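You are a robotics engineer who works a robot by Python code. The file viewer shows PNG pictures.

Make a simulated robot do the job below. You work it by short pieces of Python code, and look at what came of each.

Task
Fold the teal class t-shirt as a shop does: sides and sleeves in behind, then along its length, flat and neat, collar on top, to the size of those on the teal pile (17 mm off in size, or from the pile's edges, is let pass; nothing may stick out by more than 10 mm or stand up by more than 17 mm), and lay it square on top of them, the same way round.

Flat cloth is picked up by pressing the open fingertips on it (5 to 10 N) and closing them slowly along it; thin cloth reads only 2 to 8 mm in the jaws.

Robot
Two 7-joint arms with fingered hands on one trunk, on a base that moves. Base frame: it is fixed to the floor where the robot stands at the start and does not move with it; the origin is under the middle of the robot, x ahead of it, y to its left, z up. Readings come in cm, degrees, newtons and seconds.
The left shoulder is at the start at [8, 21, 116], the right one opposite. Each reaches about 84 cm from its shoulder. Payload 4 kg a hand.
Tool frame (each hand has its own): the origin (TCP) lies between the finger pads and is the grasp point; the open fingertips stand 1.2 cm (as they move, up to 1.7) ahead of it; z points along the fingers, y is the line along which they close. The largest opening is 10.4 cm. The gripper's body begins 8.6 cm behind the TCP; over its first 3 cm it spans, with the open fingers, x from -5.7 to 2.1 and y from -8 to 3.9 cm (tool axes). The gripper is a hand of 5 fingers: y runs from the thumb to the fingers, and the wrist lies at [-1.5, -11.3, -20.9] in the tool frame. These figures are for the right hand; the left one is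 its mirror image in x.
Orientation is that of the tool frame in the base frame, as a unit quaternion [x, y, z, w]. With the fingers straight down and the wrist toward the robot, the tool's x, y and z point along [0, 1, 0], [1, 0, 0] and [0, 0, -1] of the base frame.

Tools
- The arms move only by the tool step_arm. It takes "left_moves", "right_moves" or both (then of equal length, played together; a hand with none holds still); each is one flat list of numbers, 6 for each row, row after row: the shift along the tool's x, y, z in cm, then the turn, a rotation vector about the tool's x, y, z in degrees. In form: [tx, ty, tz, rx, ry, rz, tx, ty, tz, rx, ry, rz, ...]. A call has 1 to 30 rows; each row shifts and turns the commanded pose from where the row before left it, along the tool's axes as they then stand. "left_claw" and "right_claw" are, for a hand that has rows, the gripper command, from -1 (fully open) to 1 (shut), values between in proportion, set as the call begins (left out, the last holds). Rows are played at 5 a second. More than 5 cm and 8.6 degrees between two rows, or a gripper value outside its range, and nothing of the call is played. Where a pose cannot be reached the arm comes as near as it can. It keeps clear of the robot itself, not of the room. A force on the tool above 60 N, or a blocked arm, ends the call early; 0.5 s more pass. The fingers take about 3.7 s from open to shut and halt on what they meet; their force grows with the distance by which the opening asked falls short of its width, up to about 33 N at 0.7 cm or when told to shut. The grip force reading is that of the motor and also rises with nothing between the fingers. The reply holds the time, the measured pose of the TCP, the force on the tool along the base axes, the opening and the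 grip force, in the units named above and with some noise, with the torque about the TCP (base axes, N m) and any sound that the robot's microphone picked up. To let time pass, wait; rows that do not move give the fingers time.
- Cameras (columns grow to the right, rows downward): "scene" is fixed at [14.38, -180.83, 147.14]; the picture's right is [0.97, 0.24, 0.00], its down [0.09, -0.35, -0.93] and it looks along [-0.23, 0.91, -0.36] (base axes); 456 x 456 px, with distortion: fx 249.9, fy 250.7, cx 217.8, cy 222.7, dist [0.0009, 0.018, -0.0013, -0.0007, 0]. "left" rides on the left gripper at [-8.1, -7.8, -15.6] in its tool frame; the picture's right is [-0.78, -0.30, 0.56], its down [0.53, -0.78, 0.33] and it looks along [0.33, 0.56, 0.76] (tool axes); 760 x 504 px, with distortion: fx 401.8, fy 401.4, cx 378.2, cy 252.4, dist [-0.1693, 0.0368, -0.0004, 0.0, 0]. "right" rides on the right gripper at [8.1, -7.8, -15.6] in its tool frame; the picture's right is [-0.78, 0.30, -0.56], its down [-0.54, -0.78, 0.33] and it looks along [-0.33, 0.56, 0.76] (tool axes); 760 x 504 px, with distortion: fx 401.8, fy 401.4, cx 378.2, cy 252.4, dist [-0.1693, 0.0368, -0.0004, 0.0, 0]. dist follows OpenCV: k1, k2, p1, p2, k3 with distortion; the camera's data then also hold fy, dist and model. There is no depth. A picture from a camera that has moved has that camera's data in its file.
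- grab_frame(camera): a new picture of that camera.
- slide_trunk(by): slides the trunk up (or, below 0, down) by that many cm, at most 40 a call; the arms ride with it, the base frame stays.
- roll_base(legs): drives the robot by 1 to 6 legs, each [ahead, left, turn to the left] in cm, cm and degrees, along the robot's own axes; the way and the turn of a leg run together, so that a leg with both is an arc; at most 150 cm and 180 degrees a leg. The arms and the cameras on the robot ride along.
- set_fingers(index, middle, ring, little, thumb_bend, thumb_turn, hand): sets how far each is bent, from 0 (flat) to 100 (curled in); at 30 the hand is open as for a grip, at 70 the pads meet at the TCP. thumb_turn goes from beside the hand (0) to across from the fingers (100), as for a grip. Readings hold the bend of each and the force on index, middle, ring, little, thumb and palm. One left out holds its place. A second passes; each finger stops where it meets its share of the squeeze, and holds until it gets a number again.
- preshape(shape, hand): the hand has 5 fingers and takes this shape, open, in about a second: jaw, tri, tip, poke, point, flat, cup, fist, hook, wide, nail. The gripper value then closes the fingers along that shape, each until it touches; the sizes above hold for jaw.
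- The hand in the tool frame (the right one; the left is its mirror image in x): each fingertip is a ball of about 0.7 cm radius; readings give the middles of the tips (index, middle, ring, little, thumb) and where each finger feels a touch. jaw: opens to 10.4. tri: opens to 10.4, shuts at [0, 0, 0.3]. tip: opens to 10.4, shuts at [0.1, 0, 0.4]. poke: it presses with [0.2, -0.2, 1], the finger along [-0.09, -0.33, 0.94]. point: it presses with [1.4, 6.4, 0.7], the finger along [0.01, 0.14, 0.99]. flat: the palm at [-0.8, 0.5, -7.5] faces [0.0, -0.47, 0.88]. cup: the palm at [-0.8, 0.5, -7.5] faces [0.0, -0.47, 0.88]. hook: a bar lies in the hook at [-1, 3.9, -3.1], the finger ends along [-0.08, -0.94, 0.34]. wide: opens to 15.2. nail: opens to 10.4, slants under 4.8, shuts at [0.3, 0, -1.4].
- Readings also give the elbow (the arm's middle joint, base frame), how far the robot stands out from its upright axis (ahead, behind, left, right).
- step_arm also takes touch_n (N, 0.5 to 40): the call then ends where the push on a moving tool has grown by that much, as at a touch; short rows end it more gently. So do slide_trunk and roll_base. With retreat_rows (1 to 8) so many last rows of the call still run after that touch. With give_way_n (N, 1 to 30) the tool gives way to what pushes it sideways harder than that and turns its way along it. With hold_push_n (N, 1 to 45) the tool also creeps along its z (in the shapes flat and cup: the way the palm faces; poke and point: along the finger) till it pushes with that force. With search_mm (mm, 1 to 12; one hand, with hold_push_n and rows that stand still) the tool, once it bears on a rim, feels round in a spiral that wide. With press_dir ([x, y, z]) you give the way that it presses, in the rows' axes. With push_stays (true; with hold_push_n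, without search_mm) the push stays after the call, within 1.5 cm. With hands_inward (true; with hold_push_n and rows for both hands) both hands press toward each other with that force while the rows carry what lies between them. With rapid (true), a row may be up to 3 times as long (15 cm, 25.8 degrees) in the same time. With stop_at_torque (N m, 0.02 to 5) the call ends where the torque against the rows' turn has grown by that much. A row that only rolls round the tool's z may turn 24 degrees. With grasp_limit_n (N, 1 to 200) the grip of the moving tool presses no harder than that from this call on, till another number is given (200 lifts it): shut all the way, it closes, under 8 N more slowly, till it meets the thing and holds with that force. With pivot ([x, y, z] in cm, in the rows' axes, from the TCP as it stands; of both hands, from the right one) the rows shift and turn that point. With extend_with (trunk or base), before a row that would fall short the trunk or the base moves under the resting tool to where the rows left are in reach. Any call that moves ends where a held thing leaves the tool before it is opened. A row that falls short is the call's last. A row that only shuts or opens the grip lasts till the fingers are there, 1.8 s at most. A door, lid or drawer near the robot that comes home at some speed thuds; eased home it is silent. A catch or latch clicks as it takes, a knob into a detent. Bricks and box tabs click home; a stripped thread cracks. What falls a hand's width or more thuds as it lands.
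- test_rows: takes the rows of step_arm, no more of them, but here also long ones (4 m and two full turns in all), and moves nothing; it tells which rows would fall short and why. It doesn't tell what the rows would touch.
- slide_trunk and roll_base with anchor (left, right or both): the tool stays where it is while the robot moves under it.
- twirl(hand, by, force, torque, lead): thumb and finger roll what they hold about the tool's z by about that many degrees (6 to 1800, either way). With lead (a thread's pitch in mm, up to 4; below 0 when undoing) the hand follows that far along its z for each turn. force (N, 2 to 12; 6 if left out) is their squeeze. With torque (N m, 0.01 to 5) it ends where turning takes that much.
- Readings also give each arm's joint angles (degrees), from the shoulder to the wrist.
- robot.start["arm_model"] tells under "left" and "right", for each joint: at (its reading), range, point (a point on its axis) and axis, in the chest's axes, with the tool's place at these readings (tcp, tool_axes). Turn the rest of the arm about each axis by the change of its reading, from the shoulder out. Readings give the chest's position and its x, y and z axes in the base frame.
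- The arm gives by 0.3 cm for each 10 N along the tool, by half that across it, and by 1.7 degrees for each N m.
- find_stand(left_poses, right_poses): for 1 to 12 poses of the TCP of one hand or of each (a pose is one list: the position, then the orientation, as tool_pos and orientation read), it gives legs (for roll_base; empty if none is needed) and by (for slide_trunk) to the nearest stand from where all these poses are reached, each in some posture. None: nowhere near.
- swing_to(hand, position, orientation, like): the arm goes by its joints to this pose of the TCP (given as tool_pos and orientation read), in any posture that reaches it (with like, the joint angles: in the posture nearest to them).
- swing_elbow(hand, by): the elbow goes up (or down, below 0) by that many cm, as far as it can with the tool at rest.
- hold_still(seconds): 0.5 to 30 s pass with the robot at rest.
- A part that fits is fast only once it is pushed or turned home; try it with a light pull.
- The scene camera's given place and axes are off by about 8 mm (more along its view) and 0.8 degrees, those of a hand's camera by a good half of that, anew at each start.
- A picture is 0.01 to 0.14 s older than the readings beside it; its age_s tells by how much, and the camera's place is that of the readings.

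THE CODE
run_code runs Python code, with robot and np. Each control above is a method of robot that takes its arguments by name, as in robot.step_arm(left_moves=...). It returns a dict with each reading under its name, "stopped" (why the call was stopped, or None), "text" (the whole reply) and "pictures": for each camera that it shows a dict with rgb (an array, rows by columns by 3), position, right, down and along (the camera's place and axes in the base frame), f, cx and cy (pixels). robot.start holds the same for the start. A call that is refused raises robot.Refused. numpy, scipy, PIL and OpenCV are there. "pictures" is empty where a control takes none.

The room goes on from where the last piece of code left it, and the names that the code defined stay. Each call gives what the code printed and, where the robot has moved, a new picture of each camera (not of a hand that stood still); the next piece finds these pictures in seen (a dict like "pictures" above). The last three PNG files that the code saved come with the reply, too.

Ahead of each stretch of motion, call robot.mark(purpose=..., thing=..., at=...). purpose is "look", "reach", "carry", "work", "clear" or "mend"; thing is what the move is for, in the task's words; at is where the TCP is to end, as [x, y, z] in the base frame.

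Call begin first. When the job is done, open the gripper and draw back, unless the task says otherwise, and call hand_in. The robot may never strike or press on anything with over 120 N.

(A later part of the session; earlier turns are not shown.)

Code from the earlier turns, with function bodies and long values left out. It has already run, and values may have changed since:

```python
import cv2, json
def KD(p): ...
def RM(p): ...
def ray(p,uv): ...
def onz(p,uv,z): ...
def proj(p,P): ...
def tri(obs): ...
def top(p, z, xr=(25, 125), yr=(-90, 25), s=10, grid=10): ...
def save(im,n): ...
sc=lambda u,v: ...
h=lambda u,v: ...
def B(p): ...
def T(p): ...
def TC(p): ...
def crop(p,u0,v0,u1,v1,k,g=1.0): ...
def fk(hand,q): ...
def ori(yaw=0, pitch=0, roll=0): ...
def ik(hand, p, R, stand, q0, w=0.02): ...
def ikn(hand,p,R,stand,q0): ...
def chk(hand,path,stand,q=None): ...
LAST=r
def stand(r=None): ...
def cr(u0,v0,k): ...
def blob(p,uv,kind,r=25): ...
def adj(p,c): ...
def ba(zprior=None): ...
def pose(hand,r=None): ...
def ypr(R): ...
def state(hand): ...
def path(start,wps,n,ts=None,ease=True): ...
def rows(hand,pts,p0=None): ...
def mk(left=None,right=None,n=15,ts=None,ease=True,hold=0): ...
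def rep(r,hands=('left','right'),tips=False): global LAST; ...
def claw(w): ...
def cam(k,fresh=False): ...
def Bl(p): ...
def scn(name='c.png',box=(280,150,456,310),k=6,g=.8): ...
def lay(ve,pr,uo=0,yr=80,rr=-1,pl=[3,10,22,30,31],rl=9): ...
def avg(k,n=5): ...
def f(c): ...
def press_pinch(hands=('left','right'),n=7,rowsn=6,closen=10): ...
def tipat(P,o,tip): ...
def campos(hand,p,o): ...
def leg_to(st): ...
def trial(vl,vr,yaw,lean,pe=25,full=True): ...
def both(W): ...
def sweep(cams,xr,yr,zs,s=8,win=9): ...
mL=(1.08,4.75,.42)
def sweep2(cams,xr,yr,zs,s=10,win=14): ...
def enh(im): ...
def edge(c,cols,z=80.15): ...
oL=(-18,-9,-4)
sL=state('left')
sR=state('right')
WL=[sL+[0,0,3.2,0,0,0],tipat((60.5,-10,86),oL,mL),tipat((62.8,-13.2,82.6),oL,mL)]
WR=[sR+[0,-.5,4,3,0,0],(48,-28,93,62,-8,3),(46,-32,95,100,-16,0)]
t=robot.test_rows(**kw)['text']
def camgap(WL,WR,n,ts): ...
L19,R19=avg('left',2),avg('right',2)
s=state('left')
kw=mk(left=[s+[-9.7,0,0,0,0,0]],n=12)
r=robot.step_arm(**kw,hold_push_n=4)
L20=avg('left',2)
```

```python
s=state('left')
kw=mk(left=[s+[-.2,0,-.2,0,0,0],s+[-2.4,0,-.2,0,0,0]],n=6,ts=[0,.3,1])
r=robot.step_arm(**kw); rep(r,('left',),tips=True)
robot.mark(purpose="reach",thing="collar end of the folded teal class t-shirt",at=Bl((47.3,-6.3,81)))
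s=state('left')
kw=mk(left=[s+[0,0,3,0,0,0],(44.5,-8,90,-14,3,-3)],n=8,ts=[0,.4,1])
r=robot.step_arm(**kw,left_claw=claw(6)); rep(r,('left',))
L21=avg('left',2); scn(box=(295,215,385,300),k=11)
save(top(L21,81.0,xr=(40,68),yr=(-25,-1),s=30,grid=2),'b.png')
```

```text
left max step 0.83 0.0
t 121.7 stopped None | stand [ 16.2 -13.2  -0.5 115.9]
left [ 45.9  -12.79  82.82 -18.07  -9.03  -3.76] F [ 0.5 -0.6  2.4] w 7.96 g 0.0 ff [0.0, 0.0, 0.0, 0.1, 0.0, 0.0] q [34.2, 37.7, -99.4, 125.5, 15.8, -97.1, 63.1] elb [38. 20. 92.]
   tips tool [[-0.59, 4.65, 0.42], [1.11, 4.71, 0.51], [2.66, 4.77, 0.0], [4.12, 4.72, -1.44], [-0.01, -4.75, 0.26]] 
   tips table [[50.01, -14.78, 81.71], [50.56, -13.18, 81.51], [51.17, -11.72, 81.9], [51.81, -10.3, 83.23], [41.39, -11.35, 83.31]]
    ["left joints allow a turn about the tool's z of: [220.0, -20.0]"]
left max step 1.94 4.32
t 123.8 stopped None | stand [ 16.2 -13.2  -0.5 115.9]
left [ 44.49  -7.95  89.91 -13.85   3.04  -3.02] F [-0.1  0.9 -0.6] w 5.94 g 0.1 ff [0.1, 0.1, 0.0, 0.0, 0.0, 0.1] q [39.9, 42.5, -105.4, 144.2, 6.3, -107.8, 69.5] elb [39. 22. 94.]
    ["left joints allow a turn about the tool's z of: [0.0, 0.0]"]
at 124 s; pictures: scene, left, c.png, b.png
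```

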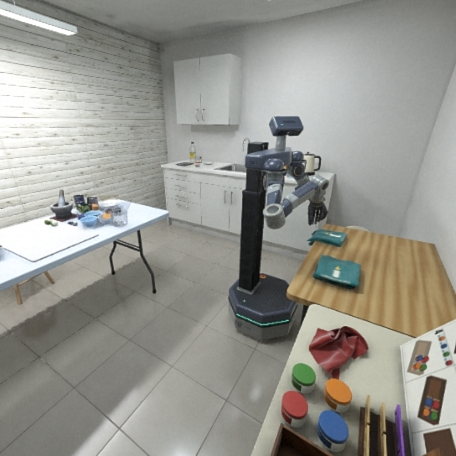

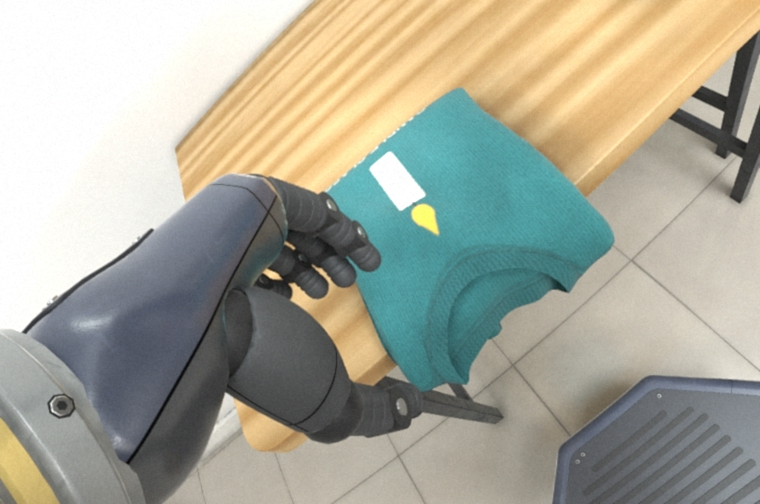

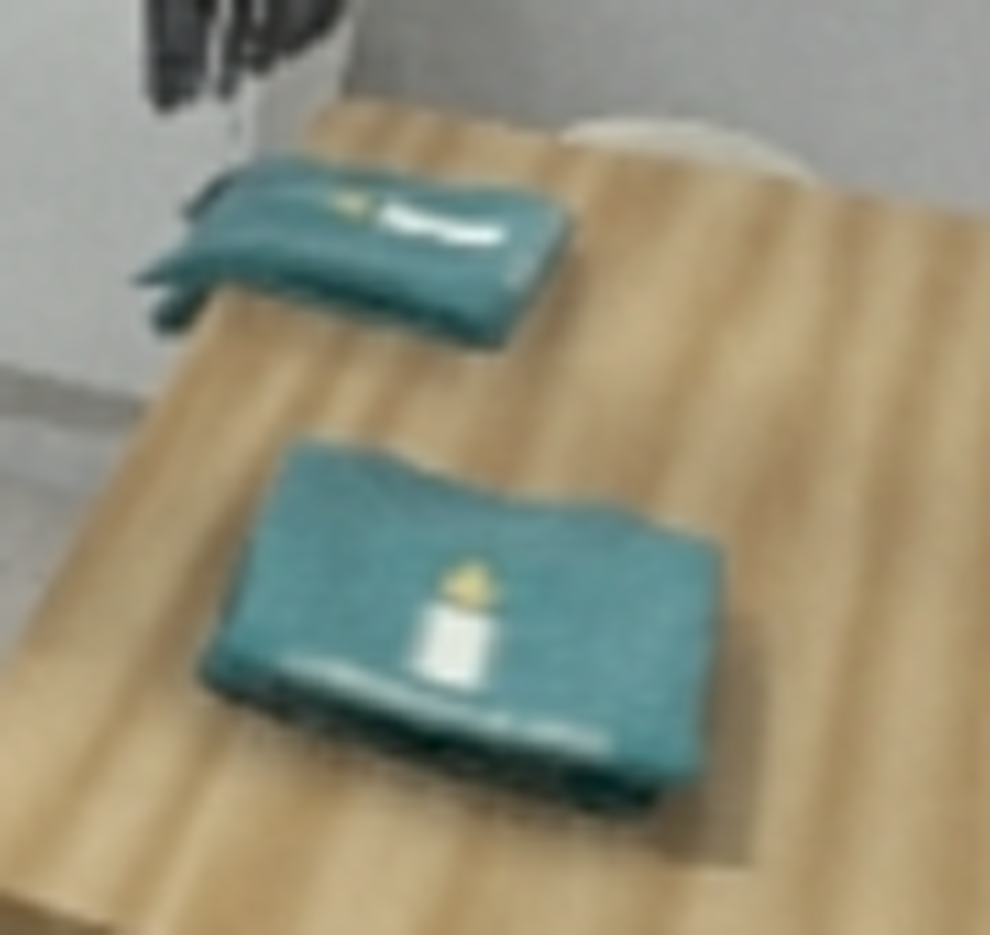

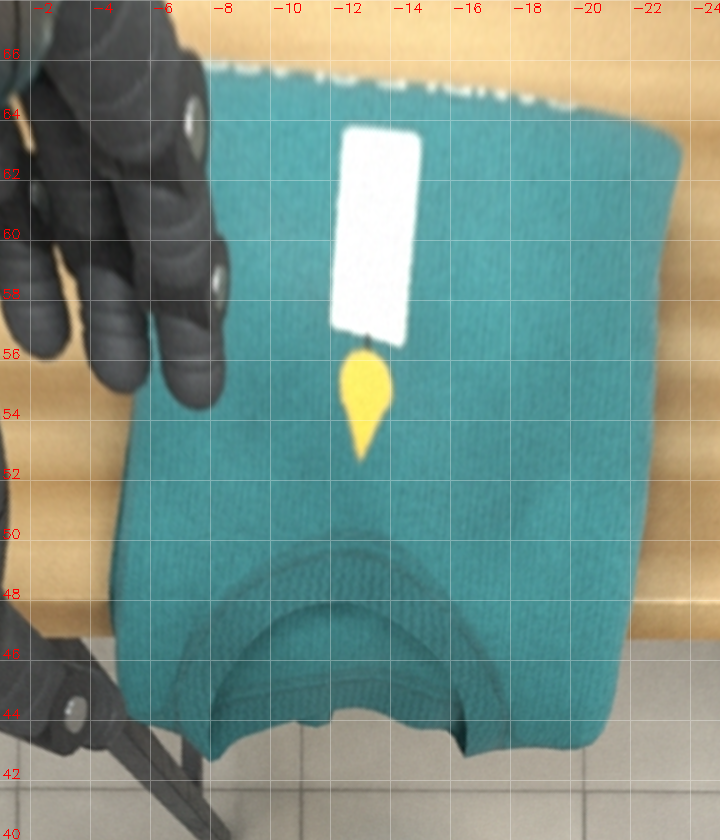

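```python
C21=avg('scene',3); sc2=cr(295,215,11)
def onv(p,uv,v):
    o,d=ray(p,uv); return (o+d*(v-o[1])/d[1]).round(1)
print('hem R',onv(C21,sc2(160,325),-21.2),'shoulder R',onv(C21,sc2(138,280),-21),'table edge',onv(C21,sc2(212,310),-22))
ql=np.array(LAST['left_joint angles']);qr=np.array(LAST['right_joint angles'])
for st in[(-10,-20,0,110),(-8,-20,0,104),(-14,-20,0,108)]:
    print(st)
    chk('left',[((44.5,-8,90),(-14,3,-3)),((42,-7,85),(-8,35,0)),((41,-6.6,80),(-6,66,0)),((47,-6.6,81),(-6,66,0)),((50,-6.6,93),(-6,40,0))],st,np.array([30,55,-70,80,45,-75,35]))
    chk('right',[((46,-32,95),(100,-16,0)),((43,-25,90),(140,-40,0)),((41,-19.6,80),(176,-62,0)),((47,-19.6,81),(176,-62,0)),((50,-19.6,93),(176,-45,0))],st,np.array([25,78,-70,80,95,-100,-45]))
```

```text
hem R [ 45.2 -21.2  77.2] shoulder R [ 43.7 -21.   79.5] table edge [ 47.9 -22.   79.1]
(-10, -20, 0, 110)
   l (44.5, -8, 90) (-14, 3, -3) [ 39  65 -67 101  46 -81  35] 0.0 [17. 19. 97.]
   l (42, -7, 85) (-8, 35, 0) [  70   38 -103  118  -13  -51   53] 0.0 [ 2. 19. 87.]
   l (41, -6.6, 80) (-6, 66, 0) [  64   48 -136   95  -82  -70  127] 0.0 [ 7. 23. 91.]
   l (47, -6.6, 81) (-6, 66, 0) [  58   46 -123   88  -81  -60  128] 0.0 [ 8. 21. 90.]
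   l (50, -6.6, 93) (-6, 40, 0) [  48   83 -104  109   -3  -56   94] 0.0 [ 16.  25. 107.]
   r (46, -32, 95) (100, -16, 0) [ 22  89 -69  56  97 -98 -63] 0.0 [ 25. -54. 109.]
   r (43, -25, 90) (140, -40, 0) [ 10  91 -85  70  86 -96 -80] 0.0 [ 27. -48. 110.]
   r (41, -19.6, 80) (176, -62, 0) [   7   82 -103   90   56  -78  -85] 0.0 [ 27. -47. 106.]
   r (47, -19.6, 81) (176, -62, 0) [  6  82 -99  78  59 -75 -97] 0.0 [ 27. -46. 106.]
   r (50, -19.6, 93) (176, -45, 0) [   1   94  -83   56   83  -93 -122] 0.0 [ 28. -43. 112.]
(-8, -20, 0, 104)
   l (44.5, -8, 90) (-14, 3, -3) [ 39  73 -62 104  54 -88  39] 0.0 [21. 20. 95.]
   l (42, -7, 85) (-8, 35, 0) [ 64  46 -95 127  -4 -63  53] 0.0 [ 8. 22. 83.]
   l (41, -6.6, 80) (-6, 66, 0) [  66   54 -137  109  -76  -72  118] 0.0 [ 9. 25. 88.]
   l (47, -6.6, 81) (-6, 66, 0) [  61   53 -124  103  -72  -62  118] 0.0 [10. 23. 87.]
   l (50, -6.6, 93) (-6, 40, 0) [ 50  89 -95 116  10 -60  87] 0.0 [ 18.  25. 103.]
   r (46, -32, 95) (100, -16, 0) [  23   95  -66   58  101 -103  -59] 0.0 [ 27. -54. 106.]
   r (43, -25, 90) (140, -40, 0) [  10   98  -81   73   92 -101  -77] 0.0 [ 29. -48. 108.]
   r (41, -19.6, 80) (176, -62, 0) [  8  90 -99  97  64 -83 -84] 0.0 [ 29. -47. 104.]
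   r (47, -19.6, 81) (176, -62, 0) [  8  90 -96  85  65 -81 -95] 0.0 [ 29. -47. 104.]
   r (50, -19.6, 93) (176, -45, 0) [   1  100  -81   58   87  -99 -119] 0.0 [ 29. -44. 109.]
(-14, -20, 0, 108)
   l (44.5, -8, 90) (-14, 3, -3) [ 34  70 -64  91  49 -79  31] 0.0 [16. 18. 97.]
   l (42, -7, 85) (-8, 35, 0) [ 57  31 -82 113  -4 -51  37] 0.0 [ 0. 15. 82.]
   l (41, -6.6, 80) (-6, 66, 0) [  61   47 -126   94  -80  -62  125] 0.0 [ 3. 22. 88.]
   l (47, -6.6, 81) (-6, 66, 0) [  53   47 -113   85  -78  -54  127] 0.0 [ 6. 20. 88.]
   l (50, -6.6, 93) (-6, 40, 0) [  44   86 -100  101    3  -51   91] 0.0 [ 14.  23. 106.]
   r (46, -32, 95) (100, -16, 0) [  14   94  -68   38   96 -101  -72] 0.0 [ 22. -50. 109.]
   r (43, -25, 90) (140, -40, 0) [  5  93 -83  57  86 -97 -88] 0.0 [ 23. -46. 109.]
   r (41, -19.6, 80) (176, -62, 0) [  7  83 -99  83  59 -77 -94] 0.0 [ 23. -46. 105.]
   r (47, -19.6, 81) (176, -62, 0) [   4   83  -96   70   61  -74 -105] 0.0 [ 23. -45. 105.]
   r (50, -19.6, 93) (176, -45, 0) [  -5   95  -81   40   81  -94 -131] 0.0 [ 24. -40. 111.]
at 124 s; pictures: none, as the robot has not moved
```

```python
r=robot.roll_base(legs=[leg_to((-9,-20,0))],anchor='both'); rep(r)
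r=robot.slide_trunk(by=-7,anchor='both'); rep(r)
WL=[(40.5,-7,87.5,-9,28,-1),(39.5,-6.6,79.8,-6,65,0)]
WR=[(41.5,-26,89,140,-40,0),(39.5,-19.6,79.8,176,-62,0)]
print(camgap(WL,WR,18,[0,.48,1]))
kw=mk(left=WL,right=WR,n=18,ts=[0,.48,1])
t=robot.test_rows(**kw)['text'];print(t)
```

```text
t 129.5 stopped None | stand [ -9.2 -19.9   0.1 115.9]
left [ 44.58  -8.13  89.9  -14.02   2.79  -3.  ] F [-0.   1.5  0. ] w 5.94 g 0.0 ff [0.1, 0.0, 0.0, 0.1, 0.1, 0.0] q [43.5, 58.3, -75.2, 101.7, 39.8, -74.0, 35.4] elb [ 16.  20. 100.]
right [ 46.01 -32.11  95.02  99.87 -15.8    0.2 ] F [-1.3  0.2 -1.8] w 5.9 g 0.1 ff [0.0, 0.0, 0.1, 0.0, 0.0, 0.0] q [23.9, 81.9, -70.2, 61.3, 92.3, -93.9, -63.0] elb [ 25. -55. 111.]
t 131.2 stopped None | stand [ -9.1 -19.9   0.1 109. ]
left [ 44.6   -8.06  89.95 -14.02   2.79  -3.  ] F [ 0.8  0.2 -0.2] w 5.94 g 0.0 ff [0.0, 0.0, 0.0, 0.0, 0.0, 0.1] q [40.3, 67.1, -67.1, 102.9, 48.2, -82.2, 36.7] elb [19. 20. 97.]
right [ 46.04 -32.03  95.13  99.87 -15.8    0.2 ] F [-1.6 -1.5 -0.7] w 5.9 g 0.1 ff [0.0, 0.0, 0.1, 0.1, 0.1, 0.0] q [22.3, 89.5, -66.4, 58.6, 96.4, -100.1, -61.0] elb [ 26. -54. 108.]
[24.7 24.4 23.9 23.2 22.5 21.9 21.4 20.9 20.5 20.2 20.1 20.1 20.3 20.6 21.  21.4 21.7 21.7]
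left max step 1.2 5.18
right max step 1.56 6.93
every row is in reach
left fingertips at the last pose, as now bent (base frame): [[37.1, -19.6, 83.0], [37.8, -18.0, 83.0], [38.1, -16.4, 83.2], [37.8, -14.6, 83.8], [34.4, -17.7, 76.2]]
right fingertips at the last pose, as now bent (base frame): [[30.2, -30.8, 76.2], [30.8, -29.2, 76.2], [31.1, -27.5, 76.4], [30.6, -25.7, 76.8], [33.6, -31.5, 82.9]]
at 131 s; pictures: scene
```

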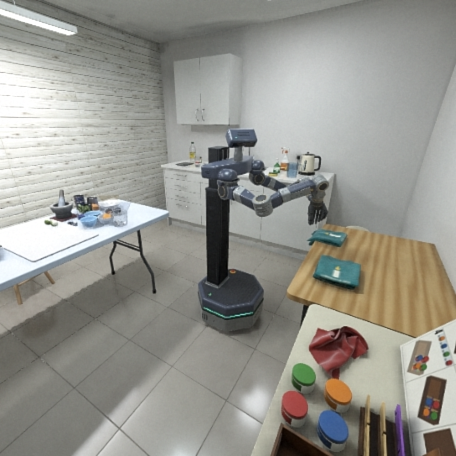

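```python
r=robot.step_arm(**kw,left_claw=claw(7),right_claw=claw(7)); rep(r,tips=True)
L22,R22=avg('left',2),avg('right',2); scn(box=(275,195,375,295),k=10)
print(L22['position'],R22['position'])
```

```text
t 135.7 stopped None | stand [ -9.1 -19.9   0.1 109. ]
left [39.46 -6.62 79.78 -5.93 65.06 -0.29] F [-1.4  2.   1.5] w 7.06 g 0.1 ff [0.0, 0.0, 0.0, 0.1, 0.0, 0.0] q [92.5, 35.4, -141.6, 100.7, -100.5, -50.5, 124.6] elb [-3. 20. 85.]
   tips tool [[-0.62, 4.16, 0.38], [1.02, 4.22, 0.34], [2.74, 4.3, 0.13], [4.19, 3.98, -1.2], [-0.02, -4.33, 0.28]] 
   tips table [[41.48, -7.45, 83.39], [41.64, -5.82, 83.46], [41.67, -4.09, 83.62], [40.5, -2.51, 83.89], [37.89, -6.48, 75.74]]
right [ 39.47 -19.77  79.71 175.91 -61.94  -0.19] F [-4.2 -2.2  0.1] w 6.88 g 0.0 ff [0.1, 0.0, 0.0, 0.0, 0.1, 0.1] q [7.9, 80.7, -101.1, 95.5, 54.3, -82.2, -82.7] elb [ 28. -47. 104.]
   tips tool [[0.52, 4.25, 0.44], [-1.14, 4.2, 0.43], [-2.8, 4.28, -0.01], [-4.24, 4.04, -1.18], [0.04, -4.31, 0.27]] 
   tips table [[37.82, -20.17, 75.75], [37.95, -18.52, 75.8], [37.64, -16.83, 75.94], [36.82, -15.34, 76.71], [41.72, -19.97, 83.39]]
    ["left joints allow a turn about the tool's z of: [200.0, -120.0]", "right joints allow a turn about the tool's z of: [120.0, -130.0]"]
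[ 21.23475832 -12.9550832   79.68995575] [ 28.84789711 -27.48718057  93.07299721]
at 136 s; pictures: scene, right, left, c.png
```

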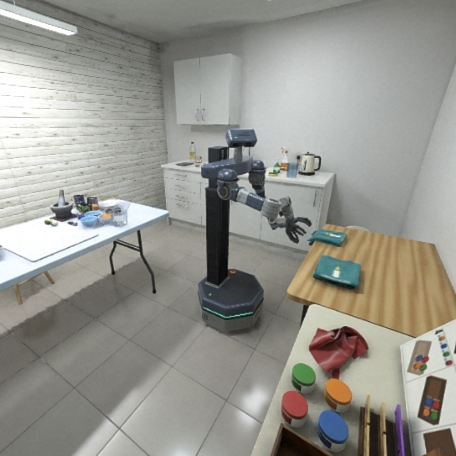

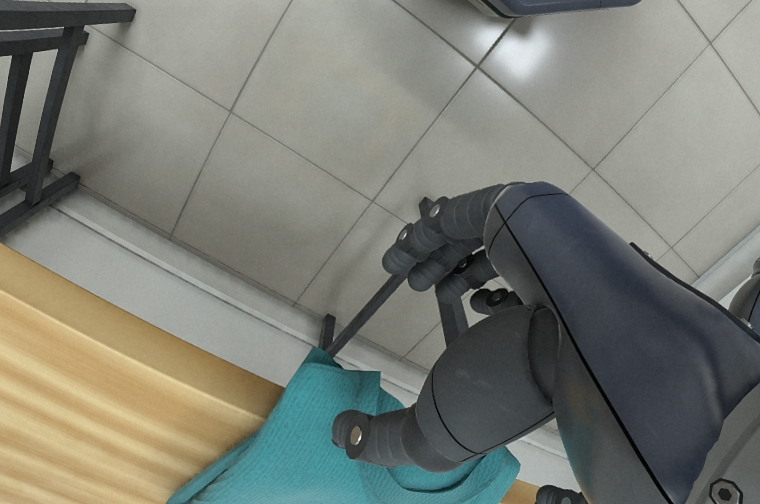

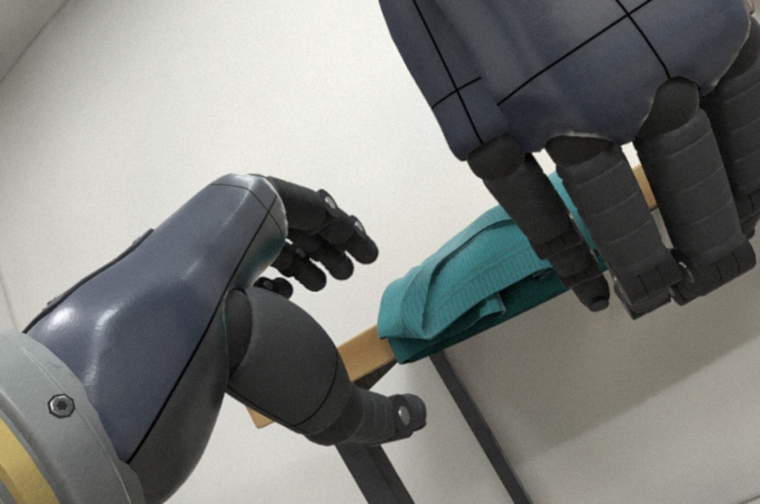

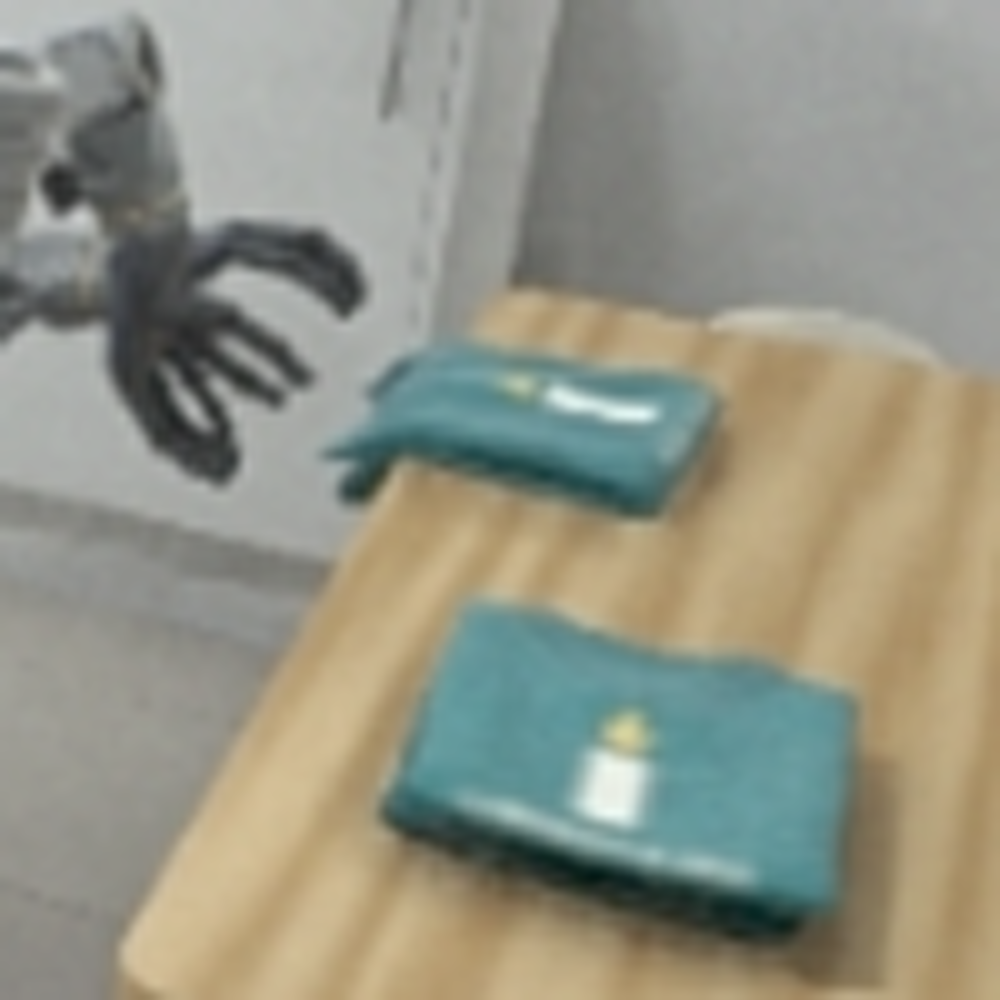

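```python
def front(p,u,yr=(-24,-2),zr=(73,87),s=45):
    zs=np.arange(zr[1],zr[0],-1/s); ys=np.arange(yr[1],yr[0],-1/s)
    Z,Y=np.meshgrid(zs,ys,indexing='ij')
    uv=proj(p,np.stack([np.full(Z.size,u),Y.ravel(),Z.ravel()],1)).astype(np.float32)
    im=cv2.remap(p['rgb'],uv[:,0].reshape(Z.shape),uv[:,1].reshape(Z.shape),cv2.INTER_CUBIC)
    im=(255*(im/255.)**.7).astype(np.uint8)
    for z in range(zr[0]+1,zr[1]):
        r=int((zr[1]-z)*s); cv2.line(im,(0,r),(25,r),(255,0,0),1); cv2.putText(im,str(z),(28,r+4),0,.45,(255,0,0),1)
    for y in range(yr[0]+1,yr[1]):
        c=int((yr[1]-y)*s); cv2.line(im,(c,0),(c,15),(255,0,0),1); cv2.putText(im,str(y),(c-12,28),0,.4,(255,0,0),1)
    return im
save(front(L22,45.4),'a.png'); save(crop(R22,160,310,560,504,3,.7),'b.png')
C22=avg('scene',3)
print('hem R',tri([(R22,(313,346)),(C22,sc2(160,325))]),onv(R22,(313,346),-21.2),'tip R',tri([(R22,(380,372)),(L21,(569,292))]))
print('hem L',tri([(L22,(398,363)),(L21,(420,390))]),'tip L',tri([(L22,(428,341)),(L21,(465,385))]))
```

```text
hem R (array([ 44.94, -20.75,  76.67]), [0.32, 0.32]) [ 44.  -21.2  77.2] tip R (array([ 43.89, -16.93,  77.11]), [0.18, 0.18])
hem L (array([45.74, -4.27, 77.34]), [0.22, 0.22]) tip L (array([43.66, -7.32, 77.79]), [0.1, 0.1])
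at 136 s; pictures: a.png, b.png
```

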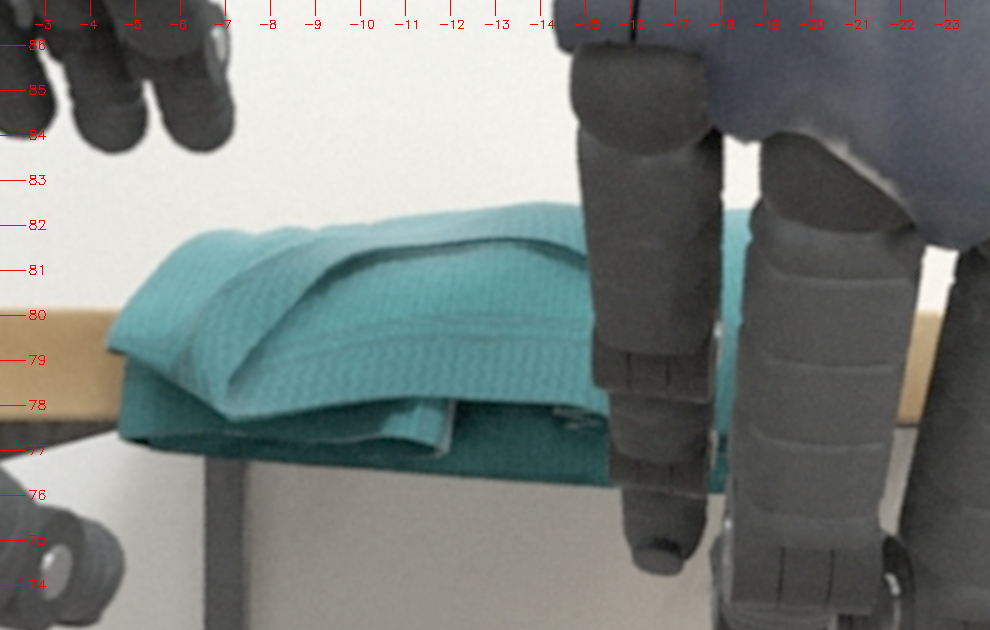

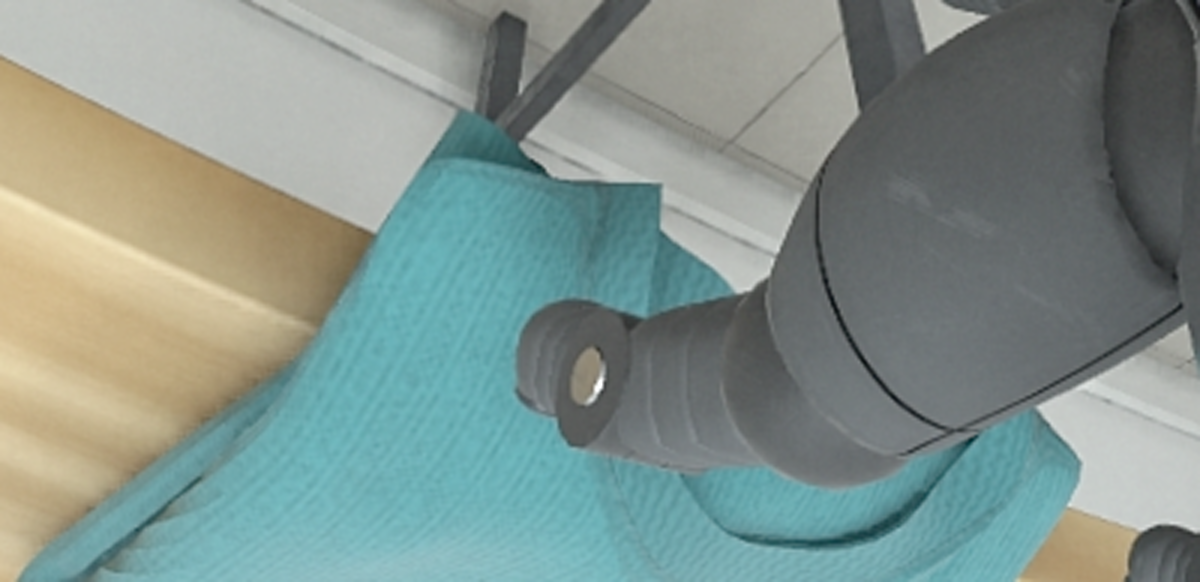

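```python
oL=(-5,71,0);oR=(176,-68,0);tL=(0,-4.75,.27);tR=(0,4.95,.43)
WL=[tipat((u,-6.4,z),oL,tL) for u,z in[(42,74.5),(47.5,74.5),(47.2,76.0),(46.7,77.5),(46.4,79.0)]]
WR=[tipat((u,-19.4,z),oR,tR) for u,z in[(42,74.0),(47.5,74.0),(47.2,75.8),(46.3,77.6),(45.9,79.2)]]
print(np.round(WL,1),np.round(WR,1))
kw=mk(left=WL,right=WR,n=22,ts=[0,.25,.52,.68,.84,1])
t=robot.test_rows(**kw)['text'];print(t.split('\n')[0])
if t.startswith('every'):
    r=robot.step_arm(**kw,left_claw=claw(8),right_claw=claw(8.4)); rep(r,tips=True)
    L23,R23=avg('left',2),avg('right',2); scn(box=(275,195,375,295),k=10)
    save(crop(L23,320,150,660,460,3,.7),'a.png');save(crop(R23,200,180,560,504,3,.7),'b.png')
```

```text
[[43.3 -6.5 79.1 -5.  71.   0. ]
 [48.8 -6.5 79.1 -5.  71.   0. ]
 [48.5 -6.5 80.6 -5.  71.   0. ]
 [48.  -6.5 82.1 -5.  71.   0. ]
 [47.7 -6.5 83.6 -5.  71.   0. ]] [[ 43.5 -19.5  78.8 176.  -68.    0. ]
 [ 49.  -19.5  78.8 176.  -68.    0. ]
 [ 48.7 -19.5  80.6 176.  -68.    0. ]
 [ 47.8 -19.5  82.4 176.  -68.    0. ]
 [ 47.4 -19.5  84.  176.  -68.    0. ]]
left max step 1.53 1.47
right max step 1.53 1.47
every row is in reach
t 141.1 stopped None | stand [ -9.1 -19.9   0.1 108.9]
left [47.65 -6.58 83.53 -5.71 70.99  0.81] F [-2.3  0.5  0.9] w 8.06 g 0.1 ff [0.0, 0.1, 0.0, 0.0, 0.0, 0.0] q [72.9, 30.1, -114.3, 91.8, -102.2, -44.3, 127.0] elb [ 2. 17. 83.]
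   tips tool [[-0.65, 4.71, 0.38], [1.08, 4.71, 0.39], [2.88, 4.72, 0.01], [4.26, 4.56, -1.26], [0.05, -4.88, 0.33]] 
   tips table [[49.48, -7.41, 87.86], [49.64, -5.69, 87.86], [49.44, -3.86, 88.0], [48.31, -2.38, 88.27], [46.38, -6.4, 78.81]]
right [ 47.42 -19.51  83.85 176.19 -67.95   0.32] F [-2.6 -1.6 -0.5] w 8.42 g 0.1 ff [0.1, 0.1, 0.0, 0.0, 0.0, 0.1] q [6.5, 85.8, -98.8, 84.6, 55.1, -78.5, -91.5] elb [ 28. -46. 107.]
   tips tool [[0.58, 4.93, 0.38], [-1.03, 4.87, 0.48], [-2.82, 4.9, -0.05], [-4.24, 4.71, -1.35], [0.0, -5.03, 0.3]] 
   tips table [[45.88, -20.0, 79.14], [46.11, -18.4, 79.15], [45.74, -16.58, 79.32], [44.71, -15.08, 79.98], [49.58, -19.66, 88.4]]
    ["left joints allow a turn about the tool's z of: [190.0, -110.0]", "right joints allow a turn about the tool's z of: [120.0, -110.0]"]
at 141 s; pictures: scene, right, left, c.png, a.png, b.png
```

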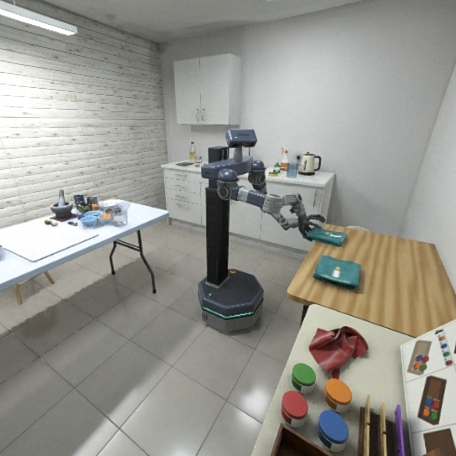

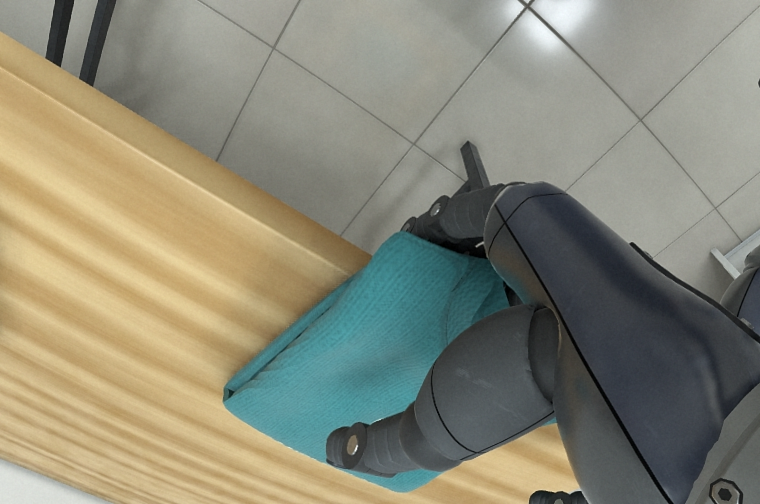

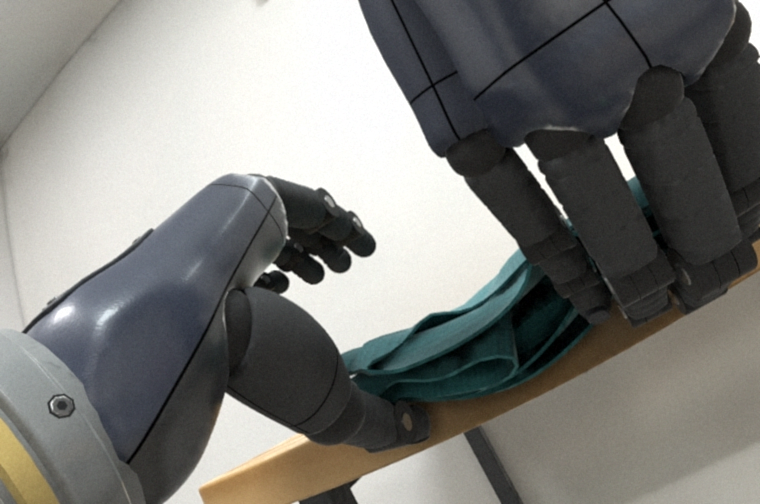

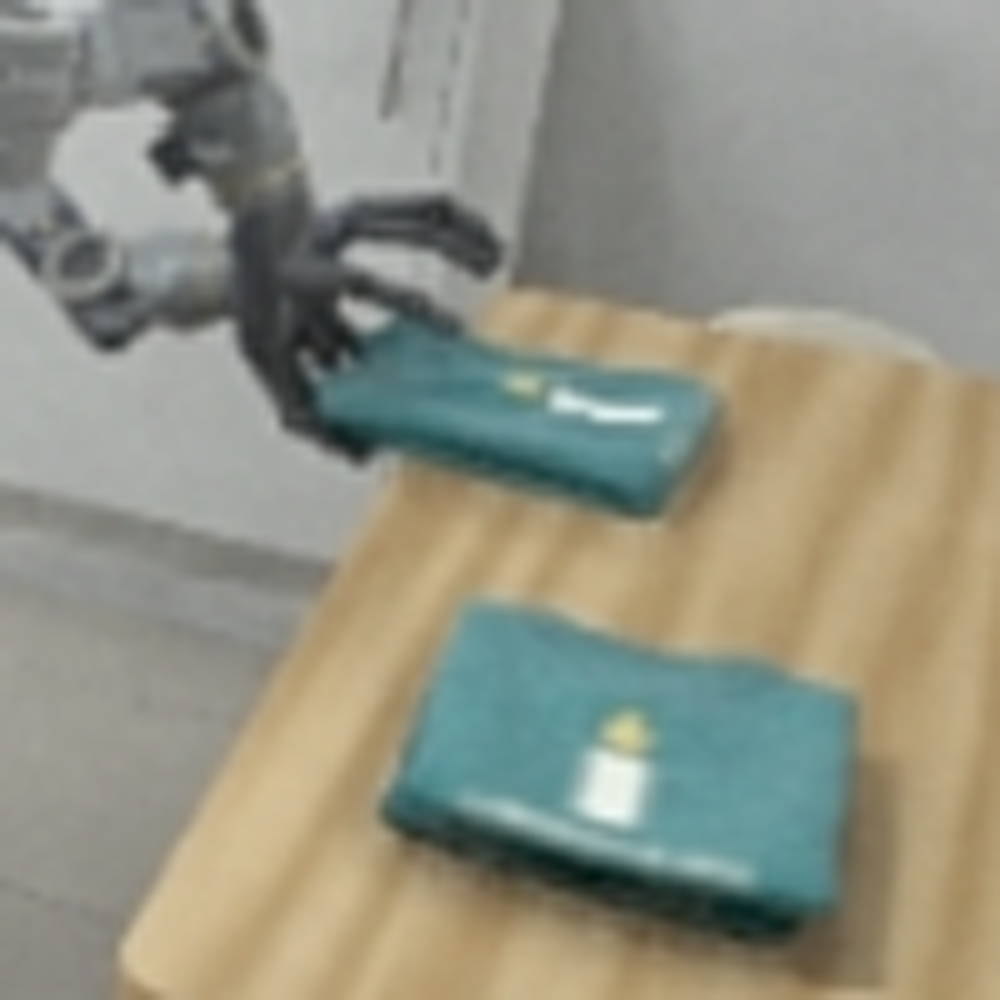

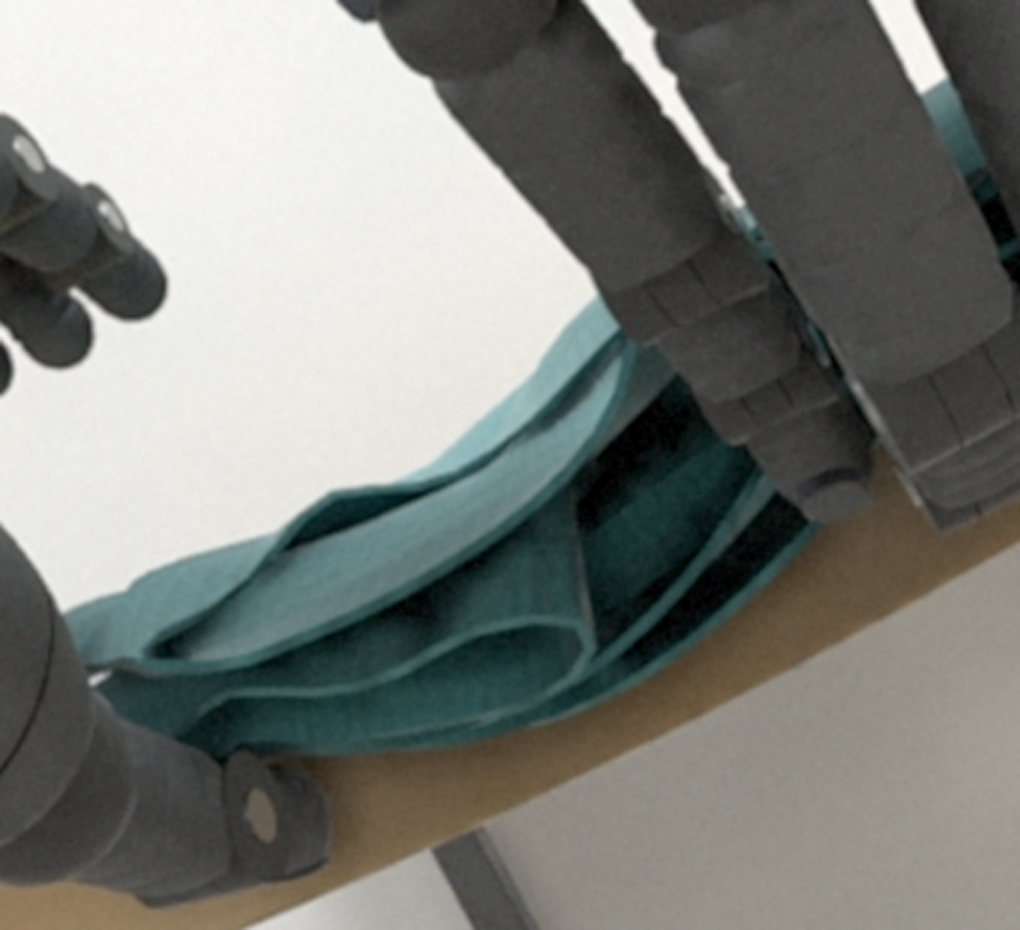

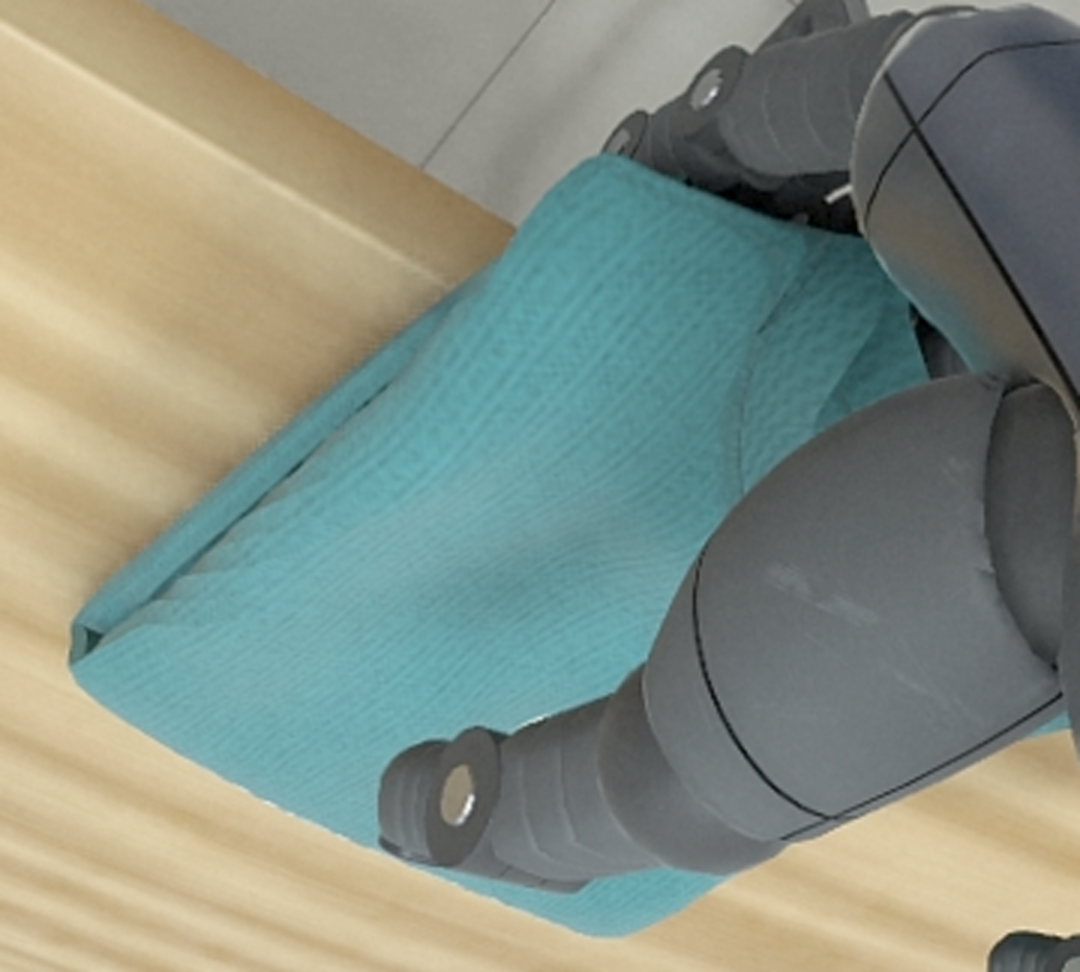

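```python
robot.mark(purpose="carry",thing="folded teal class t-shirt",at=Bl((71.3,-45,85.5)))
sL=state('left');sR=state('right')
kw=mk(left=[sL+[0,0,-.2,0,0,0],sL+[0.1,0,-1.1,0,0,0]],right=[sR+[0,0,-.3,0,0,0],sR+[-.4,0,-1.8,0,0,0]],n=16,ts=[0,.35,1])
r=robot.step_arm(**kw,left_claw=1,right_claw=1); rep(r,tips=True)
L24,R24=avg('left',2),avg('right',2); scn(box=(275,195,375,295),k=10)
save(crop(L24,320,150,660,460,3,.7),'a.png');save(crop(R24,200,180,560,504,3,.7),'b.png')
```

```text
left max step 0.13 0.0
right max step 0.23 0.0
t 147.8 stopped None | stand [ -9.1 -19.9   0.1 108.9]
left [47.71 -6.58 82.51 -5.54 70.94  0.57] F [-2.7 -0.5  2.5] w 0.0 g 33.1 ff [0.0, 0.0, 0.0, 0.1, 0.0, 0.1] q [71.9, 30.2, -114.7, 89.7, -103.3, -45.8, 129.1] elb [ 2. 17. 83.]
   tips tool [[-0.64, 0.5, 0.47], [1.22, 0.16, 0.4], [2.73, -0.12, 0.01], [4.2, 3.79, -1.13], [-0.08, -1.19, 0.29]] 
   tips table [[48.26, -7.27, 82.83], [48.25, -5.4, 82.53], [47.92, -3.86, 82.4], [48.25, -2.42, 86.47], [47.59, -6.65, 81.29]]
right [ 46.99 -19.42  82.07 176.19 -67.95   0.32] F [-1.7 -1.8  0.2] w 0.0 g 32.8 ff [0.1, 0.1, 0.0, 0.0, 0.0, 0.1] q [6.1, 83.8, -100.3, 84.5, 53.0, -77.5, -90.0] elb [ 28. -46. 106.]
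   tips tool [[0.57, 0.3, 0.4], [-1.21, 0.5, 0.43], [-2.77, 0.03, 0.1], [-4.32, 4.02, -1.21], [-0.02, -1.35, 0.27]] 
   tips table [[47.21, -20.01, 81.64], [47.29, -18.23, 81.44], [47.27, -16.66, 82.0], [44.68, -14.93, 78.79], [47.75, -19.45, 83.22]]
    ["left joints allow a turn about the tool's z of: [190.0, -110.0]", "right joints allow a turn about the tool's z of: [120.0, -100.0]"]
at 148 s; pictures: scene, right, left, c.png, a.png, b.png
```

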